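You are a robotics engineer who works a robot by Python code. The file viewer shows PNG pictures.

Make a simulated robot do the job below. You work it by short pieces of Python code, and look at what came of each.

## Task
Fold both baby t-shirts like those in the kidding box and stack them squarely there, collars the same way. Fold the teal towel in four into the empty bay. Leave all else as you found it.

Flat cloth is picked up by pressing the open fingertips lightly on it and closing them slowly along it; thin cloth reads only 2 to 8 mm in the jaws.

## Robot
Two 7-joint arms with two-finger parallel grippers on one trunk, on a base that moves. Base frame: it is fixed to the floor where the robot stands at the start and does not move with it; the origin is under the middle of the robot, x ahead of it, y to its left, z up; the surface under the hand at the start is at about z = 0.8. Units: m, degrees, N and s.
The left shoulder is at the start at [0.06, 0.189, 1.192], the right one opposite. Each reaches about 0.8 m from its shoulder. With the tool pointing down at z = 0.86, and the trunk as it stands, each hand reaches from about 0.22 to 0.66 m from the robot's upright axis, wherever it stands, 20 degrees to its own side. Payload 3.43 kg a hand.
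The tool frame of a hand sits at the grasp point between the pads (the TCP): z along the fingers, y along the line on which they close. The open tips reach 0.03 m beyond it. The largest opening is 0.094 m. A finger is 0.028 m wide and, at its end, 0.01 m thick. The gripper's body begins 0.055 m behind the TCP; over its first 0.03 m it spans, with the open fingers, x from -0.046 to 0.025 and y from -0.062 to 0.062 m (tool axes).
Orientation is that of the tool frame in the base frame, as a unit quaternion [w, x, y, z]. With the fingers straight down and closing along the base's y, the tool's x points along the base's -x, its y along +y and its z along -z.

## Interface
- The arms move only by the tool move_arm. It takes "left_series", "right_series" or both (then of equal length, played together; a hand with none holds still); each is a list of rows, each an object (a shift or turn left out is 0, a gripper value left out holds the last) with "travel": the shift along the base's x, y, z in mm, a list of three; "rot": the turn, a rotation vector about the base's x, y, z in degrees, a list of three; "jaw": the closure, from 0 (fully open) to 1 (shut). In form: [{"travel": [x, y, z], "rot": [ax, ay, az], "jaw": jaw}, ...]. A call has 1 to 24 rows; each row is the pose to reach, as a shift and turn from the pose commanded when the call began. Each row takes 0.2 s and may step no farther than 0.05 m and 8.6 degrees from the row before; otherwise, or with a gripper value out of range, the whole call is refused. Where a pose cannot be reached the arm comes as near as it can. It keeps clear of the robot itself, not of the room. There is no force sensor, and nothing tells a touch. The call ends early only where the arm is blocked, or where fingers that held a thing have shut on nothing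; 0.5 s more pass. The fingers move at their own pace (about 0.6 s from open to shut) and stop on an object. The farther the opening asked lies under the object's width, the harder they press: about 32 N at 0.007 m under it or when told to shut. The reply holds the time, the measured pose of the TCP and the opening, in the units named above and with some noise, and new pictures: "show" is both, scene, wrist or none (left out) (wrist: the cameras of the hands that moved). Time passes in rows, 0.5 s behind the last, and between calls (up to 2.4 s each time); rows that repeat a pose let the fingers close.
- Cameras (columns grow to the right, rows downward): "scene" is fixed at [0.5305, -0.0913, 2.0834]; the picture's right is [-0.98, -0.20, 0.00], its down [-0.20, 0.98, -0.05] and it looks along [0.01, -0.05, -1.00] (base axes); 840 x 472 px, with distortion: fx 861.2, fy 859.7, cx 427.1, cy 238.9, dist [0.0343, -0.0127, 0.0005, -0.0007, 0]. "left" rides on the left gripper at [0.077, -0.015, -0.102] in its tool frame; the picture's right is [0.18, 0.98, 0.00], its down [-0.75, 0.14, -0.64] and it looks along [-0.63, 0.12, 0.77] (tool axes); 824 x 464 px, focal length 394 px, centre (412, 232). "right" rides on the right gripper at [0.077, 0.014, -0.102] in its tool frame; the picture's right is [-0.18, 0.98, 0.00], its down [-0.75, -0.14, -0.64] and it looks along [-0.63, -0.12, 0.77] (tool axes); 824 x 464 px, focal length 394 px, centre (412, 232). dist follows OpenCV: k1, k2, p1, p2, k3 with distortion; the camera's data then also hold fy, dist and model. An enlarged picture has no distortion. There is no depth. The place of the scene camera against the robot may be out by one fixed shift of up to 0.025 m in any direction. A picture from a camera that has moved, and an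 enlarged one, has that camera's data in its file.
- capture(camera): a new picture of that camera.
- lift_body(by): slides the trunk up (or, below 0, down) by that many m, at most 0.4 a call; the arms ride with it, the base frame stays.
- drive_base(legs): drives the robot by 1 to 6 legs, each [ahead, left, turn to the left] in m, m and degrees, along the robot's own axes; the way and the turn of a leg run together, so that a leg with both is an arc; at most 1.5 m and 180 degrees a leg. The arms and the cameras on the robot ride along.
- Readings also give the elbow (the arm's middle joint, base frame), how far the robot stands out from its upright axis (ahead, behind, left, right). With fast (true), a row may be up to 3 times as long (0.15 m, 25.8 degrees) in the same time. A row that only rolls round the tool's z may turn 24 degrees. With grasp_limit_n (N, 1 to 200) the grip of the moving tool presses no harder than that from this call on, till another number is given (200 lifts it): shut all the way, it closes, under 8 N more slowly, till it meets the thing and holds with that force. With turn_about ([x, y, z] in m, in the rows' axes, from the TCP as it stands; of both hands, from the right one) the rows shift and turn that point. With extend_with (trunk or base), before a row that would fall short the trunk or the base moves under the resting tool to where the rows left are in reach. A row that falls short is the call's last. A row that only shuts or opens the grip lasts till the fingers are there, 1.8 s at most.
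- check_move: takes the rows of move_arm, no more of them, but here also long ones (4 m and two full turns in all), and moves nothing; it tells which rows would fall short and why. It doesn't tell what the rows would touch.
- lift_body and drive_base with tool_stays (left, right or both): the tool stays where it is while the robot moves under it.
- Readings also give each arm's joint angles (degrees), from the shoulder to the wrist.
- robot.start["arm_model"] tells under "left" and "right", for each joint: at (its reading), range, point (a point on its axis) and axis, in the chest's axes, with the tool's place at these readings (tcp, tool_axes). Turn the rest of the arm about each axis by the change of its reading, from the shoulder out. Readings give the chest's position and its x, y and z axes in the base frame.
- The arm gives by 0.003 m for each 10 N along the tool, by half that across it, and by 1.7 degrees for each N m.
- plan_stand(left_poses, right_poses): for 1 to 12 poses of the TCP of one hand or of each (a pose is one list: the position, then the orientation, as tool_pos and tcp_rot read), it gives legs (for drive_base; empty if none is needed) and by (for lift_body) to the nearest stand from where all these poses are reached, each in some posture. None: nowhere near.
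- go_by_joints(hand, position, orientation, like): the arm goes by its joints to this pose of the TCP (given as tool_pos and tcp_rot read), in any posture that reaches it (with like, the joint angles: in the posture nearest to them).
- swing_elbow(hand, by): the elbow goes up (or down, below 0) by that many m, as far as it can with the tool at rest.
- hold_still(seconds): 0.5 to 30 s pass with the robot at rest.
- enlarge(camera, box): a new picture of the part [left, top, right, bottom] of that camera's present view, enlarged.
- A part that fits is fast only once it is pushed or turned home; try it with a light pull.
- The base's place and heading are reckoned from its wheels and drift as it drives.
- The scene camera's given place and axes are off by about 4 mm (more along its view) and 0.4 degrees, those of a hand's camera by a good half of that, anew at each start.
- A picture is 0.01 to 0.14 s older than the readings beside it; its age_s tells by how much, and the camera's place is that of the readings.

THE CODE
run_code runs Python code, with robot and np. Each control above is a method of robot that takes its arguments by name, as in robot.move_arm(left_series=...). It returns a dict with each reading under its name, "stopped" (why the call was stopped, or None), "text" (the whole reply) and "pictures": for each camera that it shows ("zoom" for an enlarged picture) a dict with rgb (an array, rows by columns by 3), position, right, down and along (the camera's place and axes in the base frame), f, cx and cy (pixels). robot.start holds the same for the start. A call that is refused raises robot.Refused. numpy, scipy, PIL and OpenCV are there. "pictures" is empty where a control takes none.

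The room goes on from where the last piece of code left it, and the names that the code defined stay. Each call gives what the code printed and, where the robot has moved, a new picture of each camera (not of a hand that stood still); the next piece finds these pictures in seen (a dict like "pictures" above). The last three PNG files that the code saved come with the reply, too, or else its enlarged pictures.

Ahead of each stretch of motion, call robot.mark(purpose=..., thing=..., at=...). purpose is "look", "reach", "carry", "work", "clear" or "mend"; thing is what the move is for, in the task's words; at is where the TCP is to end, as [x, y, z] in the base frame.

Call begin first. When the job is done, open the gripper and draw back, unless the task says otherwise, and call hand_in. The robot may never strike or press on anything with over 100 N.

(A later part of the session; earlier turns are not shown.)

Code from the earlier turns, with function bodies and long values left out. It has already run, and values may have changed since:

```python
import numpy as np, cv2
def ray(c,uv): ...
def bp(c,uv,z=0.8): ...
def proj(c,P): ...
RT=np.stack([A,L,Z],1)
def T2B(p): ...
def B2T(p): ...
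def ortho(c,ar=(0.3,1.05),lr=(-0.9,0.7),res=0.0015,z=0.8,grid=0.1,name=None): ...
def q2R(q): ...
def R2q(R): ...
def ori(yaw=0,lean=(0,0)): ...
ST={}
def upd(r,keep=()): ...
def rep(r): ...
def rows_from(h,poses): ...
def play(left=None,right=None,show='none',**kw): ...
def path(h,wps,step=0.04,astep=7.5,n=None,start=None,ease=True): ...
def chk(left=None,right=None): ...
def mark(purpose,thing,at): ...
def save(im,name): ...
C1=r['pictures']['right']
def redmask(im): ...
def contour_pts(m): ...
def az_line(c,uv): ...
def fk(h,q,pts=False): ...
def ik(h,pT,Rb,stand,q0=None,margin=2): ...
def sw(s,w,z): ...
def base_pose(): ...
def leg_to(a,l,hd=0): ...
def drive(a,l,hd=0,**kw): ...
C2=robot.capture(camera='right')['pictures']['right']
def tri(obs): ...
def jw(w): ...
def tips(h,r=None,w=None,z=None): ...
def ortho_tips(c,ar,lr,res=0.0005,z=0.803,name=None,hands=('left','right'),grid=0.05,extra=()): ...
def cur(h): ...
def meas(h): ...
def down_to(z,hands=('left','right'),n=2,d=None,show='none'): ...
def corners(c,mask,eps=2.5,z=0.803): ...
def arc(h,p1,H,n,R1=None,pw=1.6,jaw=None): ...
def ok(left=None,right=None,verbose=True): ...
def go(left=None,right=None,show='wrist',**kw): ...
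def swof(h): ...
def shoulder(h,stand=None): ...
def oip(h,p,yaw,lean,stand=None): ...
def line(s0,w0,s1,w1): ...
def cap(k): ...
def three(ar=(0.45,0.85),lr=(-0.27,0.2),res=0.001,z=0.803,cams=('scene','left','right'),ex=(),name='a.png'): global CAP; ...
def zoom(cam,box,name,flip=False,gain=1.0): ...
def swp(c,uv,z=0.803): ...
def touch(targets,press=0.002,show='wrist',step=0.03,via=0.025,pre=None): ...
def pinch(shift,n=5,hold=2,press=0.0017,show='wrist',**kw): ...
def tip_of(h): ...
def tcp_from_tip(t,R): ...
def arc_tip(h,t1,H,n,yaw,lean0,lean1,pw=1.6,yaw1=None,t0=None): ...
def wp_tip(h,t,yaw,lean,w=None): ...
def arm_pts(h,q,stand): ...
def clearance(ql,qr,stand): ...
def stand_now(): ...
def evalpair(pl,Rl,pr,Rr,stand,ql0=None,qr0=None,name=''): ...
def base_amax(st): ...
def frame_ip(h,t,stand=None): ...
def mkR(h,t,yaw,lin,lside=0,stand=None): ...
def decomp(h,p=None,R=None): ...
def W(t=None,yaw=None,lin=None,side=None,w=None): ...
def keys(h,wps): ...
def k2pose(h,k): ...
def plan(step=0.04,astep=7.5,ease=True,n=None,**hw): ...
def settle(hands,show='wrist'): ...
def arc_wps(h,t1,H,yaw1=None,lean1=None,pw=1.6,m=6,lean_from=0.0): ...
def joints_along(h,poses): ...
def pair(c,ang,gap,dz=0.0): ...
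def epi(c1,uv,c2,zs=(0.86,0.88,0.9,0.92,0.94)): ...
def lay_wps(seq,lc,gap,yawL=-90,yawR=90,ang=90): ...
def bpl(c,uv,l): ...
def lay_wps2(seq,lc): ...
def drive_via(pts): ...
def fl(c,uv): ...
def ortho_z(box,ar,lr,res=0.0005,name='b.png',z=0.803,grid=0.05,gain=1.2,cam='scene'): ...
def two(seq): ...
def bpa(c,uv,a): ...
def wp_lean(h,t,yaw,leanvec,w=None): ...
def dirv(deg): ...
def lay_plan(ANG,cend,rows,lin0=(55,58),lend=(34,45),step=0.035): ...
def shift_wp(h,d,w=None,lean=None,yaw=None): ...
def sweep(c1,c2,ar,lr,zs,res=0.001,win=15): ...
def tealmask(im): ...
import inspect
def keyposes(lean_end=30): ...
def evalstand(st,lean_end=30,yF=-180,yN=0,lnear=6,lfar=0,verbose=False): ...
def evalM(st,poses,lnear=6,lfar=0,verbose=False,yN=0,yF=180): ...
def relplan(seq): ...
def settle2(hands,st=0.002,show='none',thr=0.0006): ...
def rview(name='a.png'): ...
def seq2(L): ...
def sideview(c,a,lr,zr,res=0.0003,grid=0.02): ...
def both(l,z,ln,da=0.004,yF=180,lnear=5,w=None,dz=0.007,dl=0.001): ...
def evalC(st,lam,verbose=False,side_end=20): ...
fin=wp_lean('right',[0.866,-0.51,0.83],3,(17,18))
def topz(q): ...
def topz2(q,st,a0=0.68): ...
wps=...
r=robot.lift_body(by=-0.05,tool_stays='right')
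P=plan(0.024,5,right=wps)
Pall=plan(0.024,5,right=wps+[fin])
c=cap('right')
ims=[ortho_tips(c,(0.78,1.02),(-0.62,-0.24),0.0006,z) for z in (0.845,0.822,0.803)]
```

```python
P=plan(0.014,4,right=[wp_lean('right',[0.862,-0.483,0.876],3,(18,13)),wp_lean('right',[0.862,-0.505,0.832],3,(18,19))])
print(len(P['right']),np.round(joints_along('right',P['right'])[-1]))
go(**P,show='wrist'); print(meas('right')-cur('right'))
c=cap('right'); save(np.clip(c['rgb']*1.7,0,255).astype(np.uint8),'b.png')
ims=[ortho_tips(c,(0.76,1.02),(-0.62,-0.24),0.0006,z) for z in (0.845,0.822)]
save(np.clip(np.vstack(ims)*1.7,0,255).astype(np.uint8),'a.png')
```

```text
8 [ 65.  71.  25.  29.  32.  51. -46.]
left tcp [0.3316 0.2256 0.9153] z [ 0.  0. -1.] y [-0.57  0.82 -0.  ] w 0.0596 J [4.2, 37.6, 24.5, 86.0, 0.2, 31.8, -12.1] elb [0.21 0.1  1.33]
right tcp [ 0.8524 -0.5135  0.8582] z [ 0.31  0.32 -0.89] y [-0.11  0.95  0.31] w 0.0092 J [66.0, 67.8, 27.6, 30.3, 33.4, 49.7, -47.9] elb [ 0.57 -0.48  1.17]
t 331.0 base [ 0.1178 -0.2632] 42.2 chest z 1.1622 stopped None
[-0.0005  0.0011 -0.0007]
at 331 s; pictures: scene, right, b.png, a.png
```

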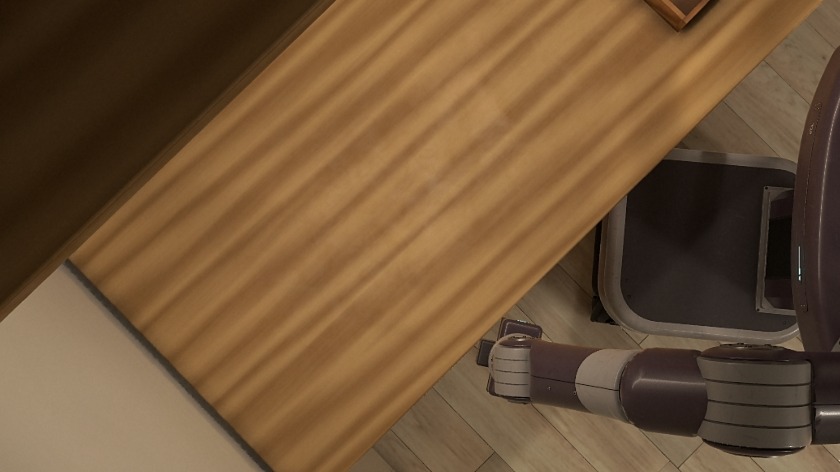

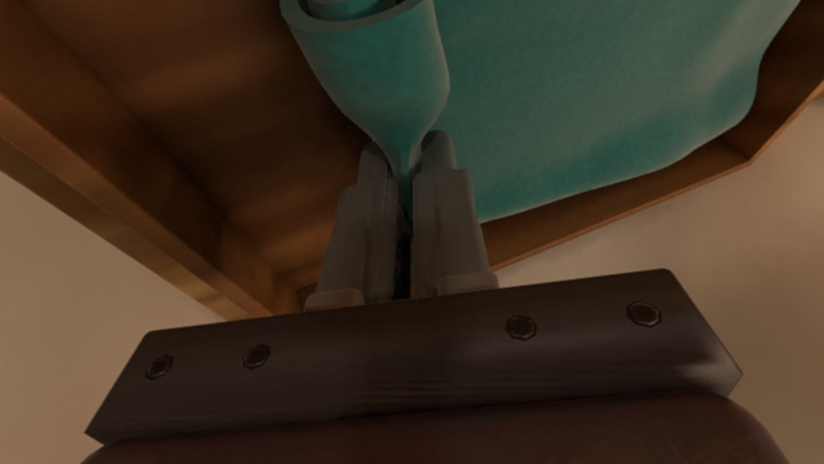

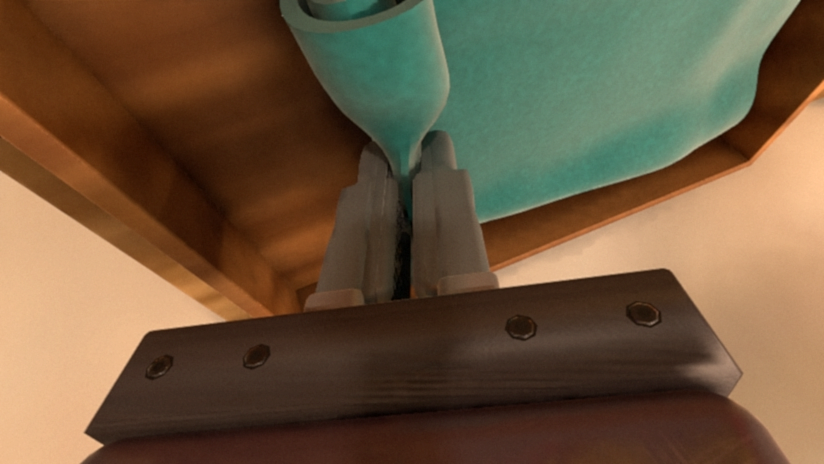

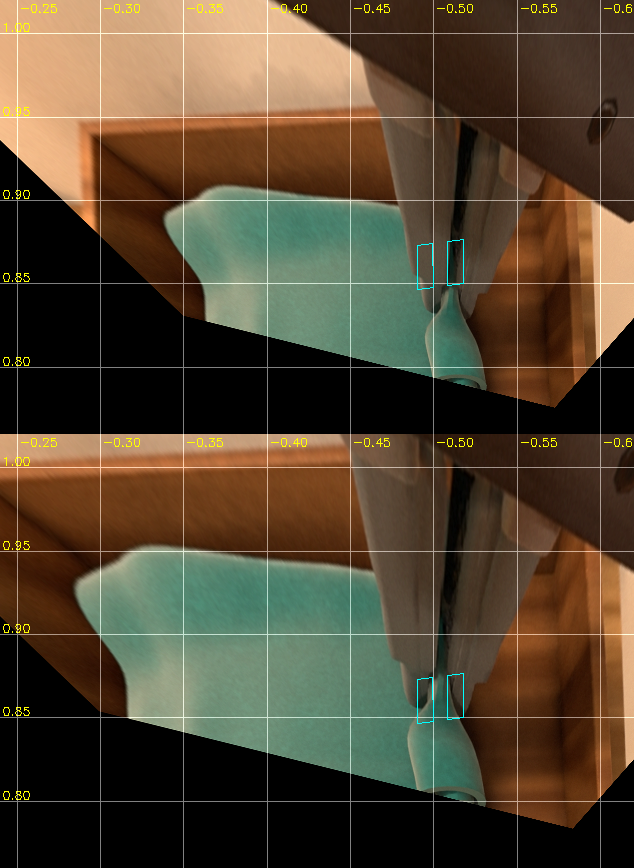

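```python
mark('clear','teal towel',[0.76,-0.44,1.02])
k=decomp('right')
w1=[wp_lean('right',[0.862,-0.509,0.831],3,(18,19),0.022),wp_lean('right',[0.862,-0.528,0.836],3,(18,18),0.032),wp_lean('right',[0.860,-0.536,0.868],3,(18,15),0.034),wp_lean('right',[0.85,-0.535,0.905],3,(16,10),0.045)]
P1=plan(0.011,4,right=w1)
Pa=plan(0.02,4,right=w1+[wp_lean('right',[0.755,-0.44,0.99],3,(3,0),0.09)]); assert ok(**Pa)
# slow part first, then the way up, played as one motion
_S=dict(ST['right']); ST['right']=dict(p=P1['right'][-1][0],R=P1['right'][-1][1],jaw=P1['right'][-1][2])
P2=plan(0.03,5,ease=False,right=[wp_lean('right',[0.81,-0.495,0.96],3,(10,5),0.07),wp_lean('right',[0.755,-0.44,0.99],3,(3,0),0.09)]); ST['right']=_S
P1=plan(0.011,4,ease=False,right=w1)
rows=P1['right']+P2['right']; print(len(rows))
go(right=rows,show='wrist')
c=cap('right'); save(np.clip(c['rgb']*1.7,0,255).astype(np.uint8),'b.png')
save(np.clip(ortho(c,(0.72,1.02),(-0.64,-0.24),0.0005,0.82,grid=0.05)*1.7,0,255).astype(np.uint8),'a.png')
```

```text
15
left tcp [0.3314 0.2258 0.9152] z [ 0.  0. -1.] y [-0.57  0.82 -0.  ] w 0.0596 J [4.1, 37.2, 25.2, 85.5, 0.1, 32.0, -11.9] elb [0.21 0.1  1.33]
right tcp [ 0.7528 -0.4383  1.0194] z [ 0.06 -0.   -1.  ] y [-0.05  1.   -0.01] w 0.0903 J [51.9, 24.2, 34.2, 68.7, 0.5, 49.6, -12.9] elb [ 0.51 -0.4   1.36]
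t 334.5 base [ 0.1178 -0.2632] 42.2 chest z 1.162 stopped None
at 334 s; pictures: scene, right, b.png, a.png
```

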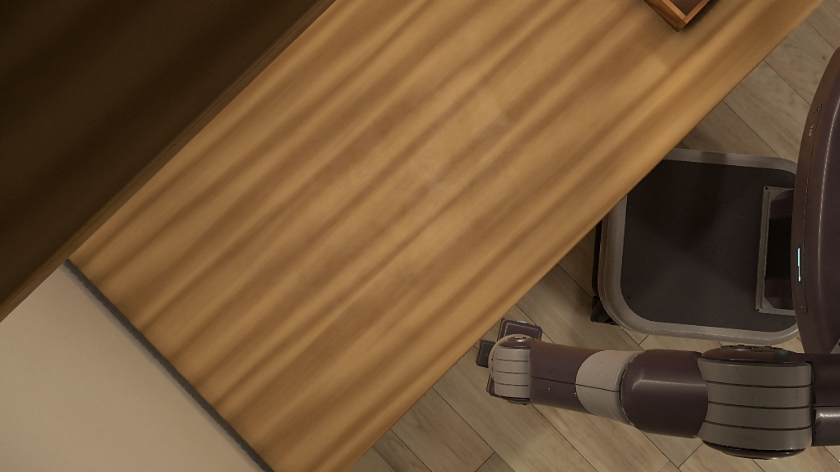

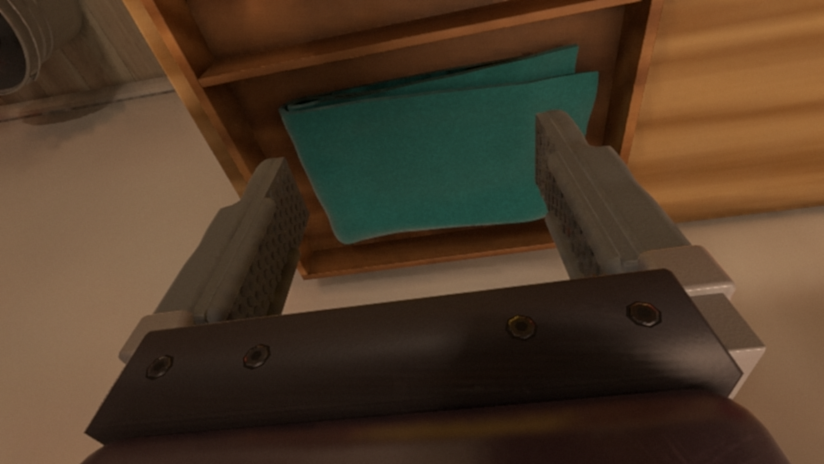

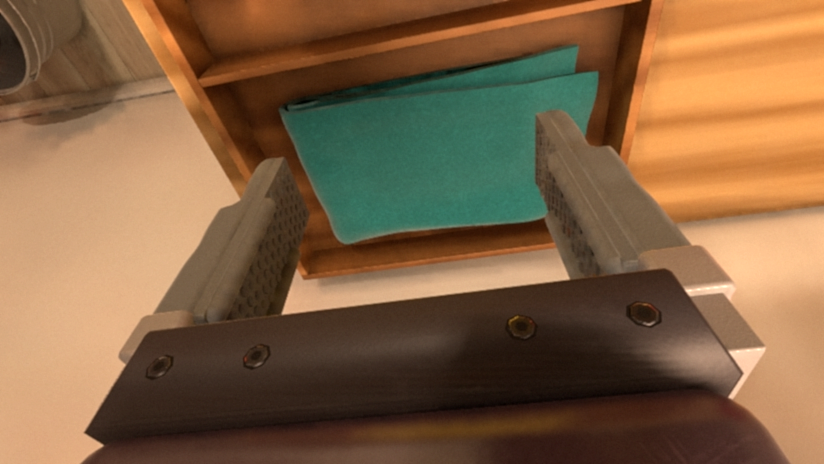

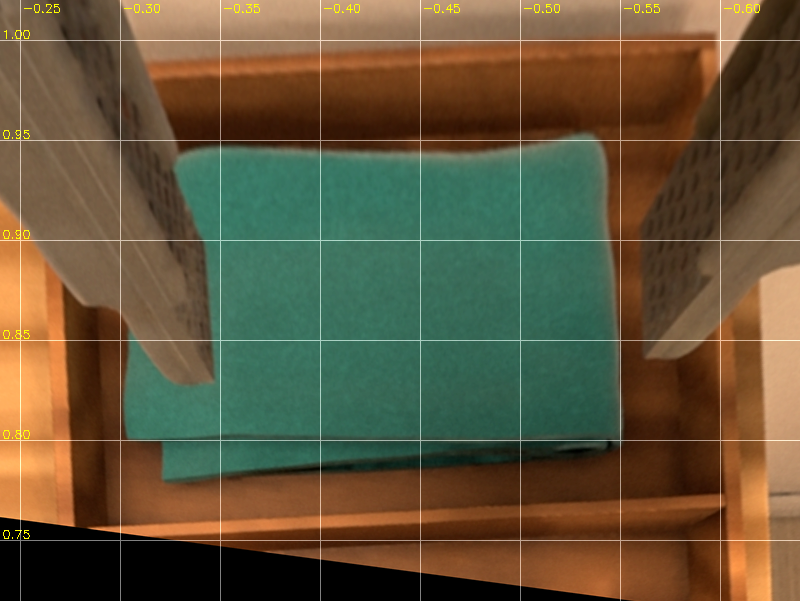

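```python
z1=zoom('right',[260,20,630,228],'a.png',gain=2.0)
z2=zoom('right',[430,25,620,132],'b.png',gain=2.3)
z3=zoom('right',[270,45,460,152],'c.png',gain=2.3)
```

```text
at 334 s; pictures: a.png, b.png, c.png
```

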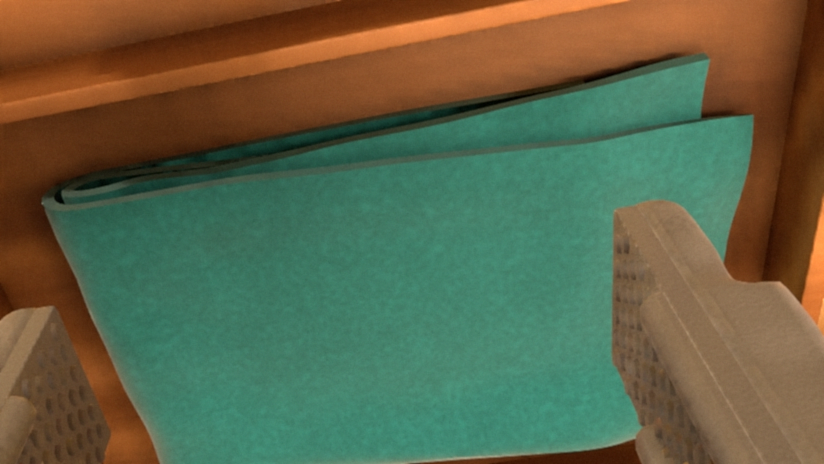

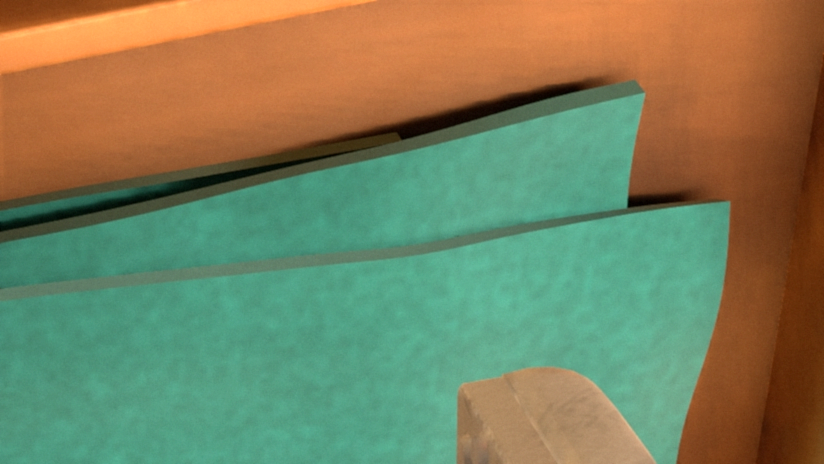

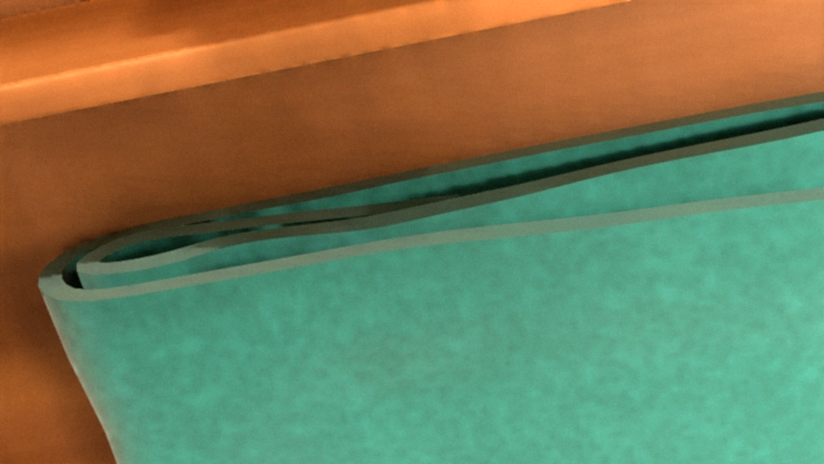

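```python
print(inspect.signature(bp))
for name,uv,z in (('L1',(730,203),0.814),('L2',(644,93),0.811),('L4',(400,136),0.806)):
    print(name,np.round(bp(z2,uv,z),4))
print('fold near',np.round(bp(z3,(40,280),0.816),4),'inner',np.round(bp(z3,(78,265),0.816),4))
v=ortho(z1,(0.75,0.87),(-0.58,-0.27),0.0003,0.811,grid=0.02); save(np.clip(v*2,0,255).astype(np.uint8),'a.png')
```

```text
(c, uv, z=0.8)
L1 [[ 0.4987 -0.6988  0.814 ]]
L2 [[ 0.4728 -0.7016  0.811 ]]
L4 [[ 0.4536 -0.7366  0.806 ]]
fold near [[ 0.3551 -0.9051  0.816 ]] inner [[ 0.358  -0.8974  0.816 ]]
at 334 s; pictures: a.png
```

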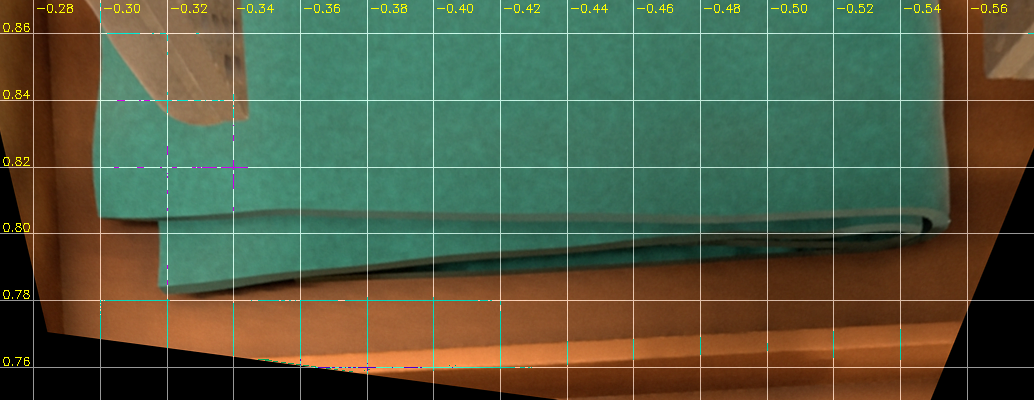

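```python
sp=robot.start['pictures']
save(np.clip(np.vstack([sp['left']['rgb'],sp['right']['rgb']])*1.5,0,255).astype(np.uint8),'a.png')
save(np.clip(np.vstack([C1['rgb'],C2['rgb']])*1.5,0,255).astype(np.uint8),'b.png')
for k_,c_ in (('sl',sp['left']),('sr',sp['right']),('C1',C1),('C2',C2)): print(k_,np.round(B2T(np.array(c_['position'])),3),np.round(RT.T@np.array(c_['along']),2))
```

```text
sl [0.216 0.314 1.091] [ 0.46  0.45 -0.76]
sr [0.278 0.012 1.052] [ 0.59  0.25 -0.77]
C1 [ 0.403 -0.456  1.222] [ 0.63 -0.12 -0.77]
C2 [ 0.514 -0.451  1.222] [ 0.63 -0.11 -0.77]
at 334 s; pictures: a.png, b.png
```

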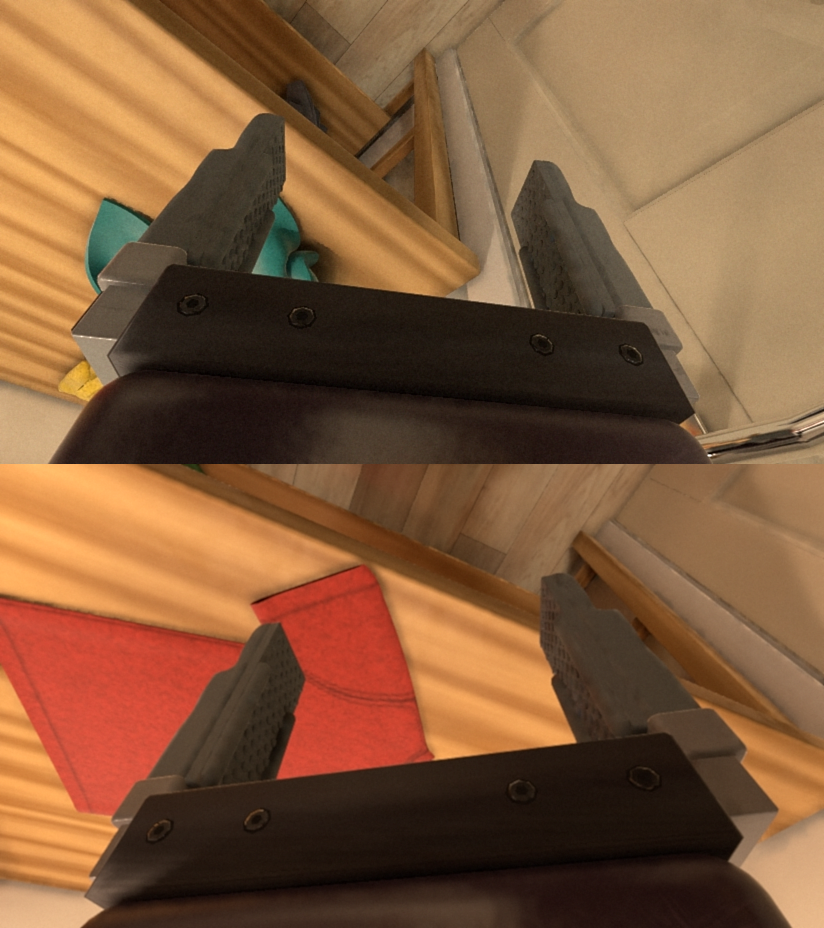

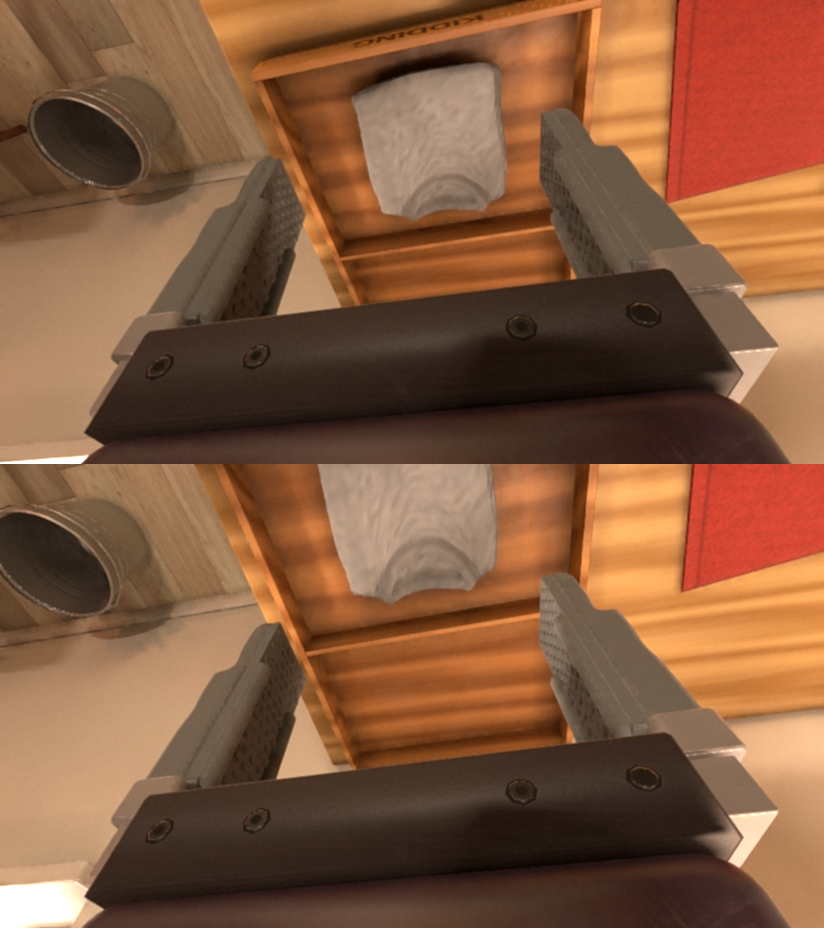

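```python
def yaw_for(lam,sd,box=3.0):
    best=min(np.arange(-8,12,0.25),key=lambda y:abs((RT.T@ori(y,(lam,sd)))[:,1]@np.array([np.cos(np.radians(box)),np.sin(np.radians(box)),0]))); return float(best)
print(yaw_for(19,13),yaw_for(20,0),yaw_for(19,19))
K=[((0.86,-0.51,0.90),(17,10)),((0.872,-0.525,0.812),(19,13)),((0.868,-0.47,0.90),(19,10)),((0.862,-0.39,0.98),(20,5)),((0.856,-0.315,1.025),(21,0)),((0.858,-0.35,0.965),(20,3)),((0.862,-0.45,0.895),(19,10)),((0.864,-0.503,0.832),(19,19))]
for dz in (0,-0.04,-0.07):
    st=stand_now(); st=st[:3]+(st[3]+dz,); q=ST['r']['right_joint angles']; out=[]
    for t,ln in K:
        R=ori(yaw_for(*ln),ln); p=np.array(t)-0.03*(RT.T@R)[:,2]
        q,e1,e2=ik('right',p,R,st,q); out.append((topz2(q,st),int(q[5]),round(float(max(e1,e2)),1)))
    print(dz,out)
v=ortho(z1,(0.77,0.97),(-0.60,-0.50),0.0003,0.815,grid=0.02); c=cap('right')
v=np.hstack([ortho(c,(0.76,0.99),(-0.62,-0.50),0.0004,z,grid=0.02) for z in (0.803,0.815,0.843)]); save(np.clip(v*1.6,0,255).astype(np.uint8),'a.png')
```

```text
0.75 3.25 -0.25
0 [(1.274, 45, 0.0), (1.189, 45, 0.0), (1.283, 39, 0.0), (1.339, 36, 0.0), (1.347, 38, 0.0), (1.331, 32, 0.0), (1.281, 36, 0.0), (1.204, 48, 0.0)]
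-0.04 [(1.261, 48, 0.0), (1.184, 46, 0.0), (1.268, 42, 0.0), (1.305, 41, 0.0), (1.332, 44, 0.0), (1.297, 38, 0.0), (1.266, 40, 0.0), (1.197, 50, 0.0)]
-0.07 [(1.248, 51, 0.0), (1.178, 48, 0.0), (1.255, 45, 0.0), (1.294, 45, 0.0), (1.322, 49, 0.0), (1.285, 42, 0.0), (1.252, 43, 0.0), (1.189, 51, 0.0)]
at 334 s; pictures: a.png
```

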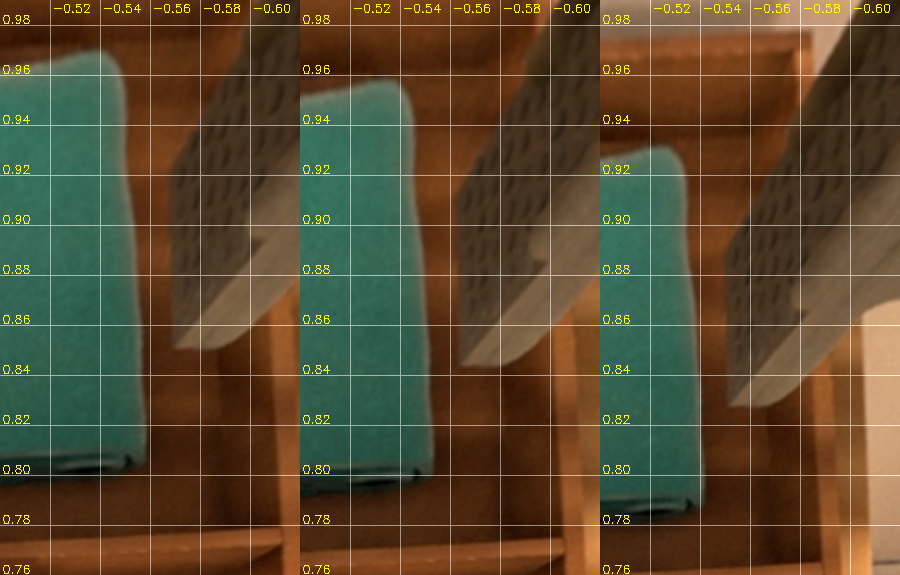

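```python
mark('mend','teal towel',[0.862,-0.533,0.84])
r=robot.lift_body(by=-0.05); upd(r); rep(r)
P=plan(0.03,5,right=[wp_lean('right',[0.82,-0.485,0.925],2,(12,7),0.07),wp_lean('right',[0.866,-0.522,0.875],1,(18,12),0.054),wp_lean('right',[0.871,-0.526,0.848],0.75,(19,12.5),0.052)])
go(**P,show='wrist')
c=cap('right'); save(np.clip(c['rgb']*1.9,0,255).astype(np.uint8),'b.png')
ims=[ortho_tips(c,(0.79,0.99),(-0.62,-0.46),0.0004,z) for z in (0.843,0.82,0.803)]
save(np.clip(np.hstack(ims)*1.9,0,255).astype(np.uint8),'a.png')
```

```text
left tcp [0.3314 0.2252 0.8656] z [ 0.  0. -1.] y [-0.57  0.82 -0.  ] w 0.0596 J [4.1, 38.3, 22.7, 87.3, 0.2, 31.5, -12.0] elb [0.21 0.1  1.28]
right tcp [ 0.7525 -0.4387  0.9702] z [ 0.05 -0.   -1.  ] y [-0.05  1.   -0.  ] w 0.0903 J [52.0, 23.1, 36.5, 66.8, 0.6, 50.5, -13.0] elb [ 0.5  -0.4   1.31]
t 335.8 base [ 0.1178 -0.2632] 42.2 chest z 1.1118 stopped None
left tcp [0.3317 0.2254 0.8651] z [ 0.  0. -1.] y [-0.57  0.82 -0.  ] w 0.0596 J [4.2, 38.4, 22.8, 87.2, 0.2, 31.5, -12.1] elb [0.21 0.1  1.28]
right tcp [ 0.8618 -0.5336  0.8742] z [ 0.32  0.22 -0.92] y [-0.05  0.98  0.22] w 0.0533 J [65.6, 58.9, 25.3, 37.0, 25.8, 48.8, -39.5] elb [ 0.56 -0.48  1.18]
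t 337.5 base [ 0.1178 -0.2632] 42.2 chest z 1.1119 stopped None
at 338 s; pictures: scene, right, left, b.png, a.png
```

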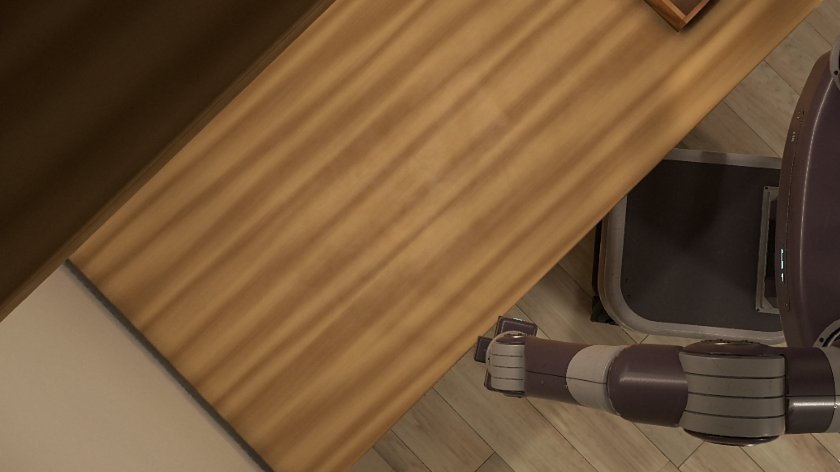

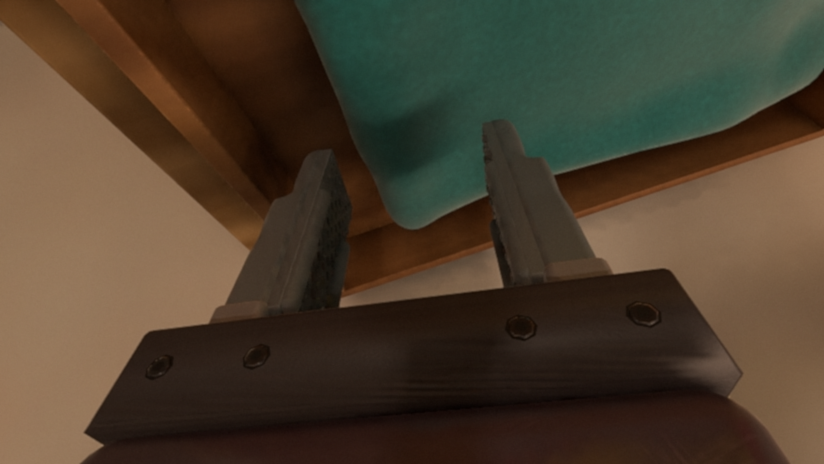

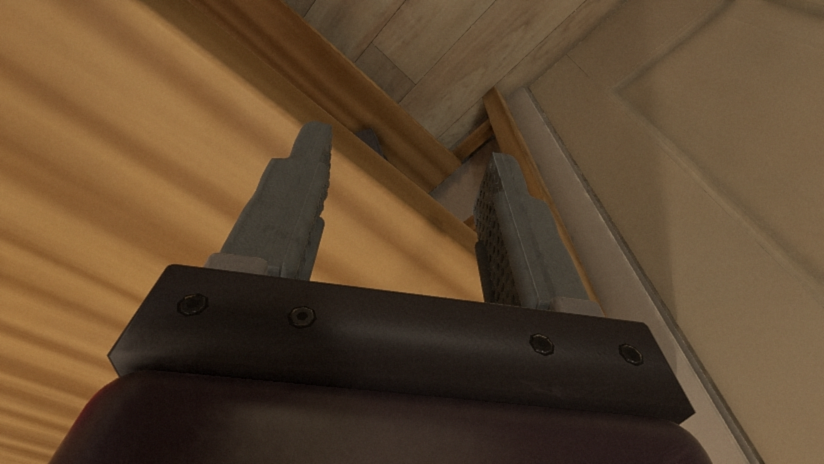

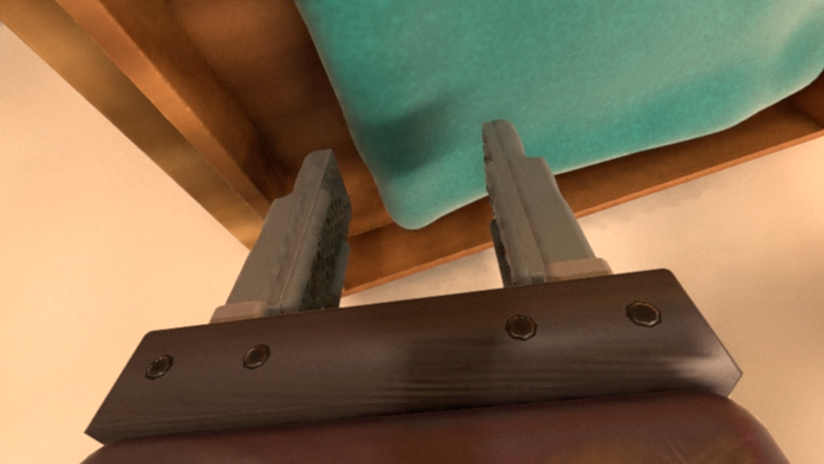

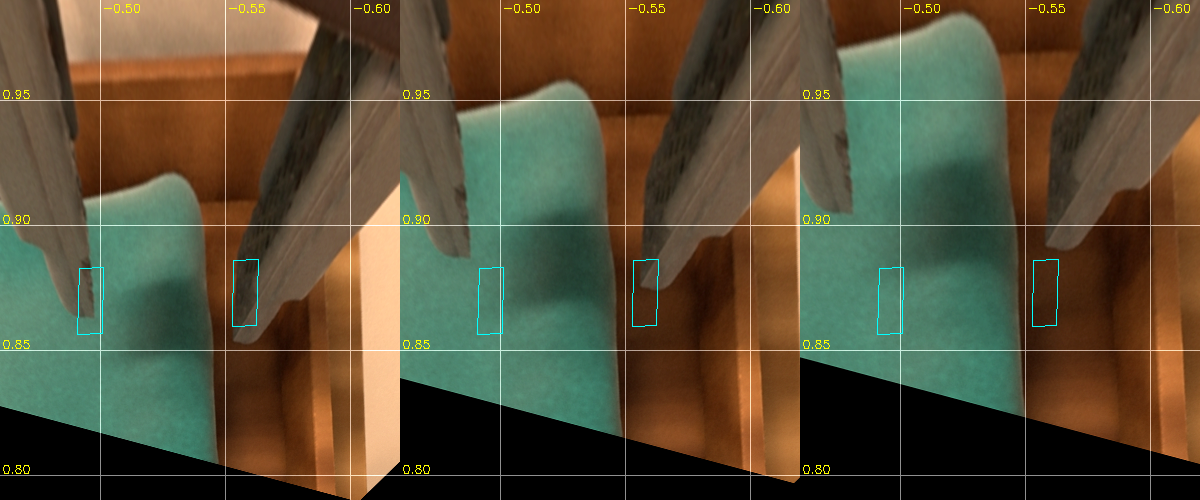

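```python
P=plan(0.012,5,right=[wp_lean('right',[0.871,-0.524,0.835],0.75,(19,12.5),0.052),wp_lean('right',[0.871,-0.524,0.8165],0.75,(19,12.5),0.052)])
go(**P,show='none'); print(meas('right')-cur('right'))
settle2(('right',),st=0.0025,thr=0.0005)
print(meas('right')-cur('right'),decomp('right'))
zr=zoom('right',[180,20,630,273],'b.png',gain=2.0)
```

```text
left tcp [0.3314 0.2255 0.8651] z [ 0.  0. -1.] y [-0.57  0.82 -0.  ] w 0.0596 J [4.2, 38.4, 22.8, 87.2, 0.2, 31.5, -12.1] elb [0.21 0.1  1.28]
right tcp [ 0.8619 -0.5304  0.8439] z [ 0.32  0.22 -0.92] y [-0.05  0.98  0.21] w 0.0536 J [65.3, 62.8, 25.4, 35.3, 26.7, 46.6, -40.6] elb [ 0.57 -0.48  1.15]
t 338.6 base [ 0.1178 -0.2632] 42.2 chest z 1.112 stopped None
[ 0.0006 -0.0001 -0.0003]
give {'right': -0.0003} {'right': 0.8142}
give {'right': -0.0003} {'right': 0.8117}
give {'right': 0.002} {'right': 0.8092}
[ 0.0002 -0.0006  0.002 ] [ 0.871  -0.524   0.8115  0.75   15.0107 17.0859  0.052 ]
at 340 s; pictures: scene, right, b.png
```

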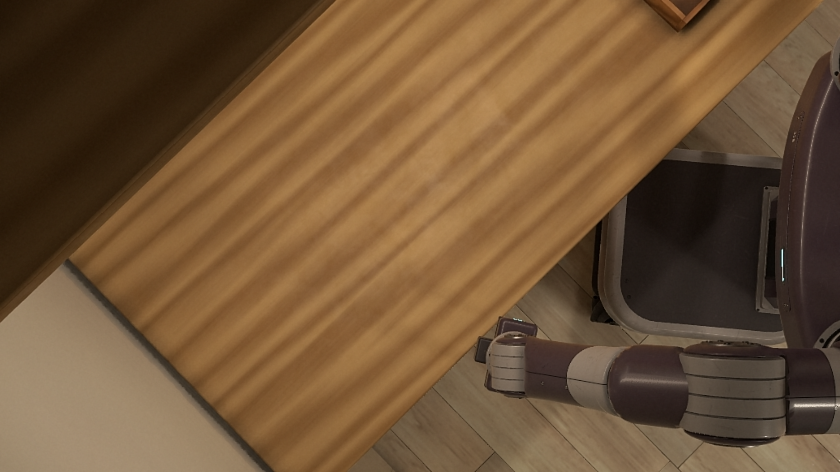

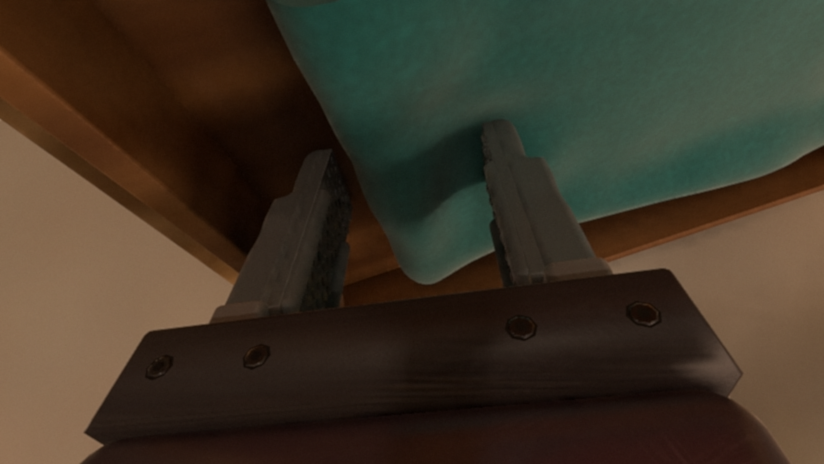

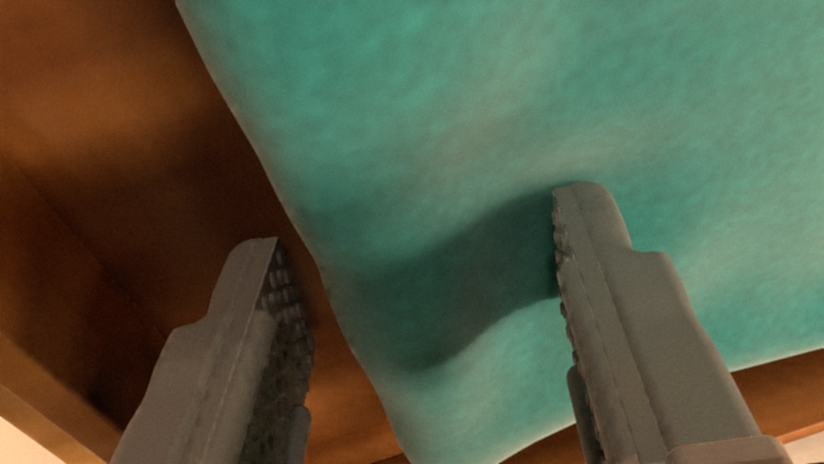

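```python
p=cur('right').copy(); p[2]=meas('right')[2]-0.001; R_=ST['right']['R']; yv=(RT.T@R_)[:,1]; print(yv)
rows=[]
for w in (0.046,0.040,0.034,0.028,0.022,0.016):
    d=0.45*(0.052-w)*yv; d[2]*=0.7; rows.append((T2B(p+d),R_,jw(w)))
rows+=[(rows[-1][0],R_,1.0)]*2
r=go(right=rows,show='wrist')
zr=zoom('right',[180,0,630,253],'b.png',gain=2.0)
```

```text
[-0.0481  0.9769  0.2082]
left tcp [0.3315 0.2255 0.8649] z [ 0.  0. -1.] y [-0.57  0.82 -0.  ] w 0.0596 J [4.1, 38.4, 22.8, 87.2, 0.2, 31.5, -12.0] elb [0.21 0.1  1.28]
right tcp [ 0.8616 -0.5152  0.8446] z [ 0.32  0.21 -0.92] y [-0.05  0.98  0.21] w 0.0104 J [63.7, 60.5, 27.3, 37.3, 26.9, 44.4, -39.8] elb [ 0.57 -0.47  1.16]
t 342.3 base [ 0.1178 -0.2632] 42.2 chest z 1.112 stopped None
at 342 s; pictures: scene, right, b.png
```

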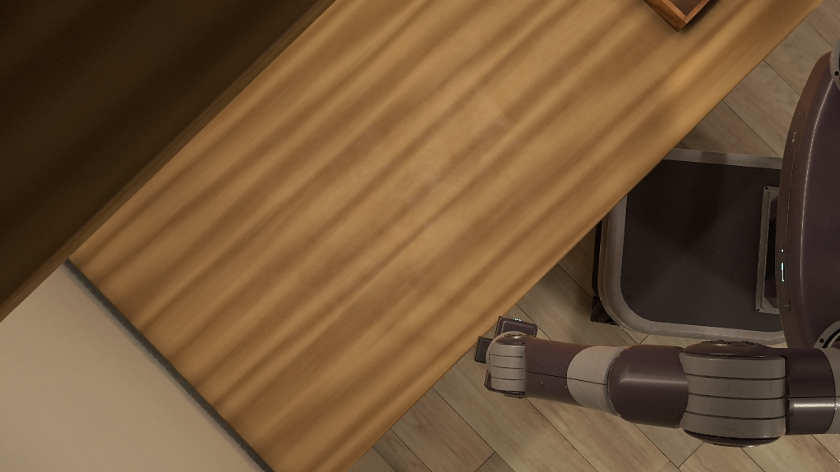

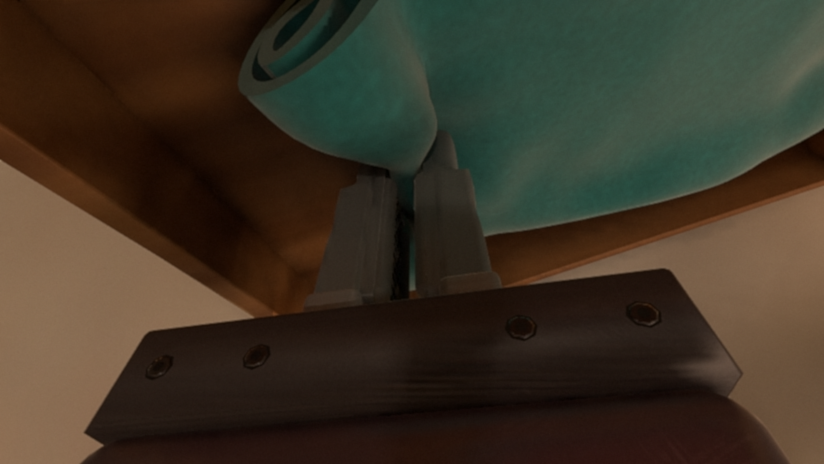

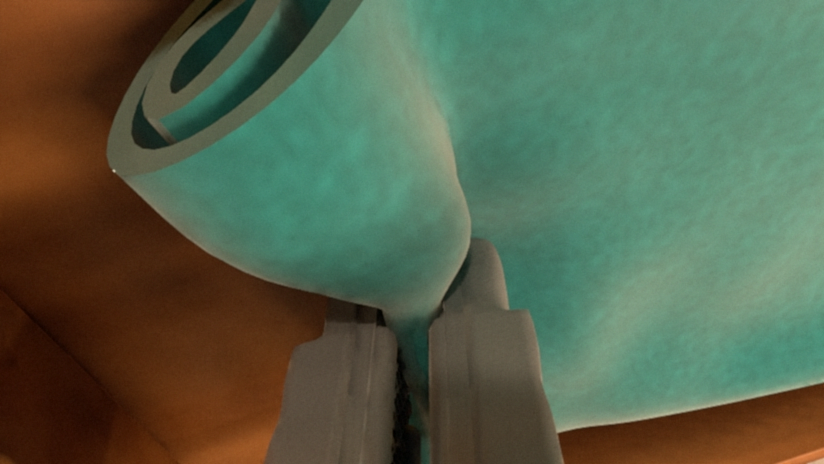

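```python
wps=[wp_lean('right',[0.869,-0.492,0.86],1,(19,11)),wp_lean('right',[0.865,-0.44,0.94],2,(20,7)),wp_lean('right',[0.859,-0.37,1.0],2.5,(21,3)),wp_lean('right',[0.854,-0.325,1.022],3,(21,0))]
P=plan(0.022,5,right=wps); print(len(P['right']))
st=stand_now(); print(max(topz2(q,st) for q in joints_along('right',P['right'])))
go(**P,show='wrist')
c=cap('right'); save(np.clip(c['rgb']*1.7,0,255).astype(np.uint8),'b.png')
```

```text
14
1.325
left tcp [0.3315 0.2256 0.8648] z [ 0.  0. -1.] y [-0.57  0.82 -0.  ] w 0.0596 J [4.1, 38.3, 22.8, 87.3, 0.2, 31.4, -12.0] elb [0.21 0.1  1.28]
right tcp [ 0.843  -0.3246  1.0497] z [ 0.36  0.   -0.93] y [-0.05  1.   -0.02] w 0.0096 J [38.0, 25.3, 28.9, 59.7, -1.9, 45.1, 2.5] elb [ 0.51 -0.35  1.32]
t 345.6 base [ 0.1178 -0.2632] 42.2 chest z 1.1118 stopped None
at 346 s; pictures: scene, right, b.png
```

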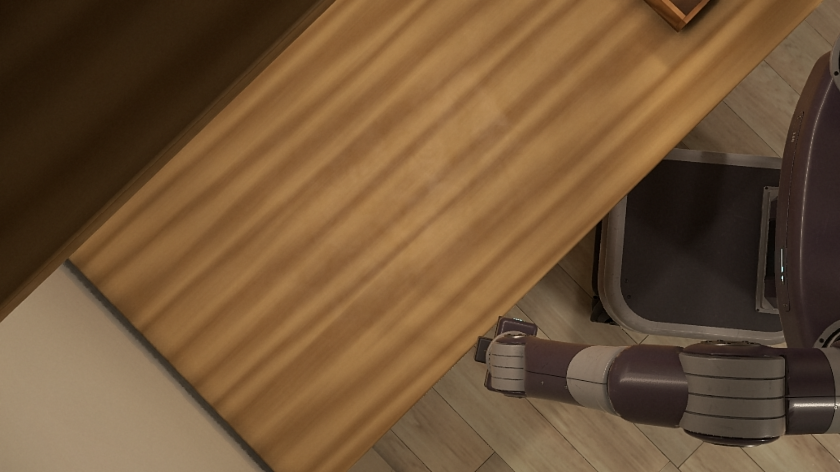

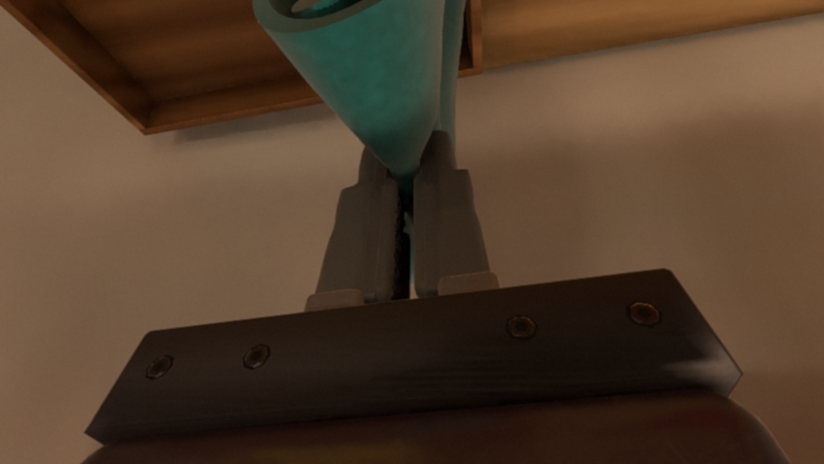

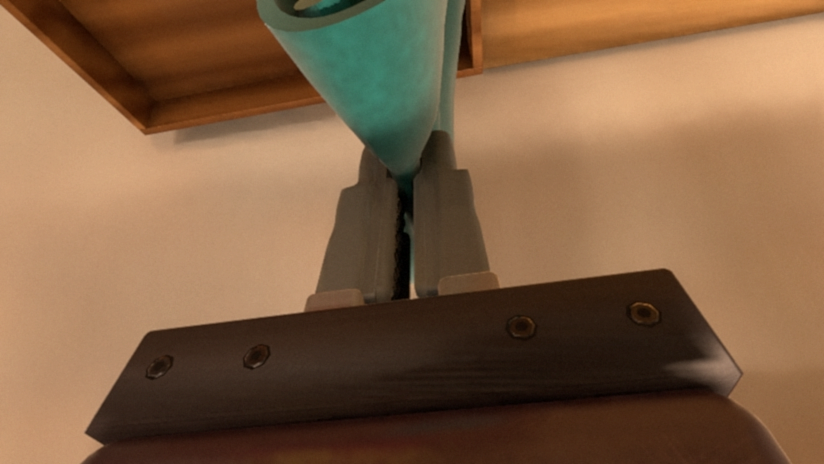

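```python
wps=[wp_lean('right',[0.855,-0.338,1.0],3,(21,0)),wp_lean('right',[0.856,-0.364,0.97],3,(20,2)),wp_lean('right',[0.858,-0.405,0.938],2.5,(20,6)),wp_lean('right',[0.860,-0.452,0.90],2,(19,11)),wp_lean('right',[0.862,-0.487,0.867],1,(19,15)),wp_lean('right',[0.863,-0.507,0.832],0.5,(19,19))]
P=plan(0.018,5,right=wps); print(len(P['right']))
go(**P,show='wrist')
c=cap('right'); save(np.clip(c['rgb']*1.9,0,255).astype(np.uint8),'b.png')
ims=[ortho_tips(c,(0.76,1.02),(-0.62,-0.24),0.0006,z) for z in (0.822,)]
save(np.clip(np.vstack(ims)*1.9,0,255).astype(np.uint8),'a.png')
```

```text
15
left tcp [0.3315 0.2256 0.8648] z [ 0.  0. -1.] y [-0.57  0.82 -0.  ] w 0.0596 J [4.2, 38.4, 22.8, 87.1, 0.2, 31.5, -12.1] elb [0.21 0.1  1.28]
right tcp [ 0.8537 -0.517   0.8584] z [ 0.32  0.32 -0.89] y [-0.06  0.95  0.32] w 0.0096 J [66.3, 60.6, 25.9, 37.6, 32.9, 50.7, -44.5] elb [ 0.56 -0.48  1.17]
t 352.2 base [ 0.1178 -0.2632] 42.2 chest z 1.1117 stopped None
at 352 s; pictures: scene, right, b.png, a.png
```

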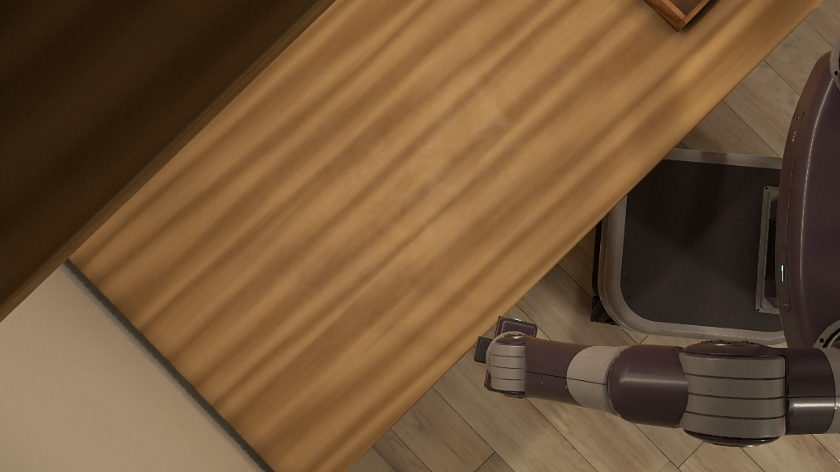

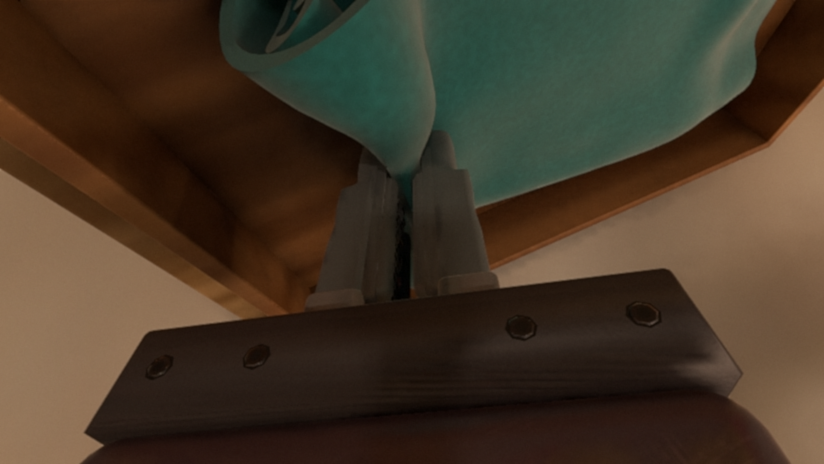

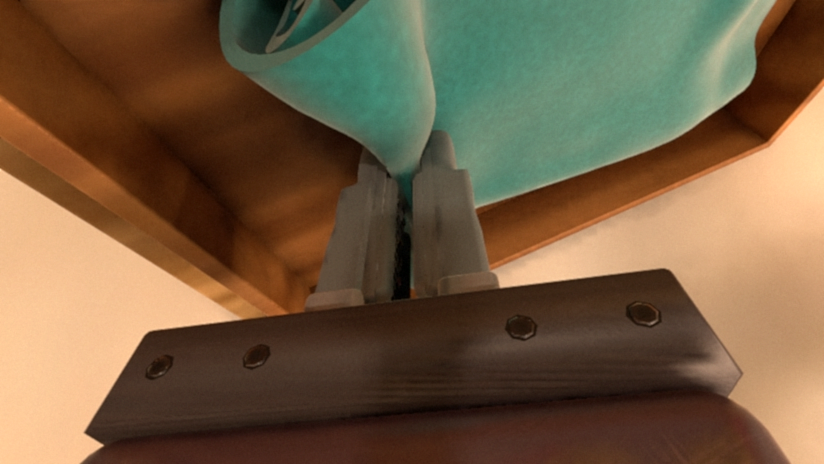

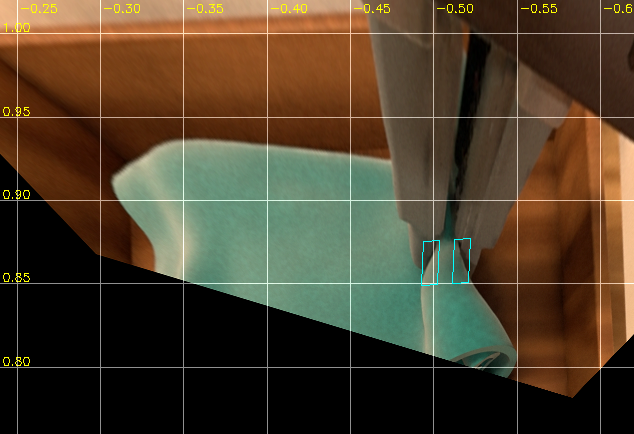

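```python
mark('clear','teal towel',[0.75,-0.385,1.01])
w1=[wp_lean('right',[0.863,-0.511,0.831],0.5,(19,19),0.022),wp_lean('right',[0.863,-0.529,0.836],0.5,(19,18),0.032),wp_lean('right',[0.861,-0.537,0.868],1,(18,15),0.034),wp_lean('right',[0.85,-0.535,0.905],1.5,(16,10),0.045)]
P1=plan(0.011,4,ease=False,right=w1)
_S=dict(ST['right']); ST['right']=dict(p=P1['right'][-1][0],R=P1['right'][-1][1],jaw=P1['right'][-1][2])
P2=plan(0.03,5,ease=False,right=[wp_lean('right',[0.81,-0.47,0.955],3,(12,4),0.07),wp_lean('right',[0.75,-0.385,0.98],3,(6,0),0.094)]); ST['right']=_S
rows=P1['right']+P2['right']; print(len(rows))
go(right=rows,show='wrist')
c=cap('right')
z1=zoom('right',[170,0,590,236],'b.png',gain=2.0)
save(np.clip(ortho(z1,(0.73,1.0),(-0.62,-0.26),0.0004,0.815,grid=0.05)*1.8,0,255).astype(np.uint8),'a.png')
```

```text
16
left tcp [0.3317 0.2254 0.8649] z [ 0.  0. -1.] y [-0.57  0.82 -0.  ] w 0.0596 J [4.1, 37.7, 24.5, 86.0, 0.2, 31.6, -12.0] elb [0.21 0.1  1.28]
right tcp [ 0.7468 -0.3847  1.0093] z [ 0.1   0.   -0.99] y [-0.05  1.   -0.  ] w 0.0936 J [45.4, 18.2, 31.0, 76.0, 0.5, 48.8, -6.4] elb [ 0.48 -0.37  1.34]
t 355.9 base [ 0.1178 -0.2632] 42.2 chest z 1.1133 stopped None
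at 356 s; pictures: scene, right, b.png, a.png
```

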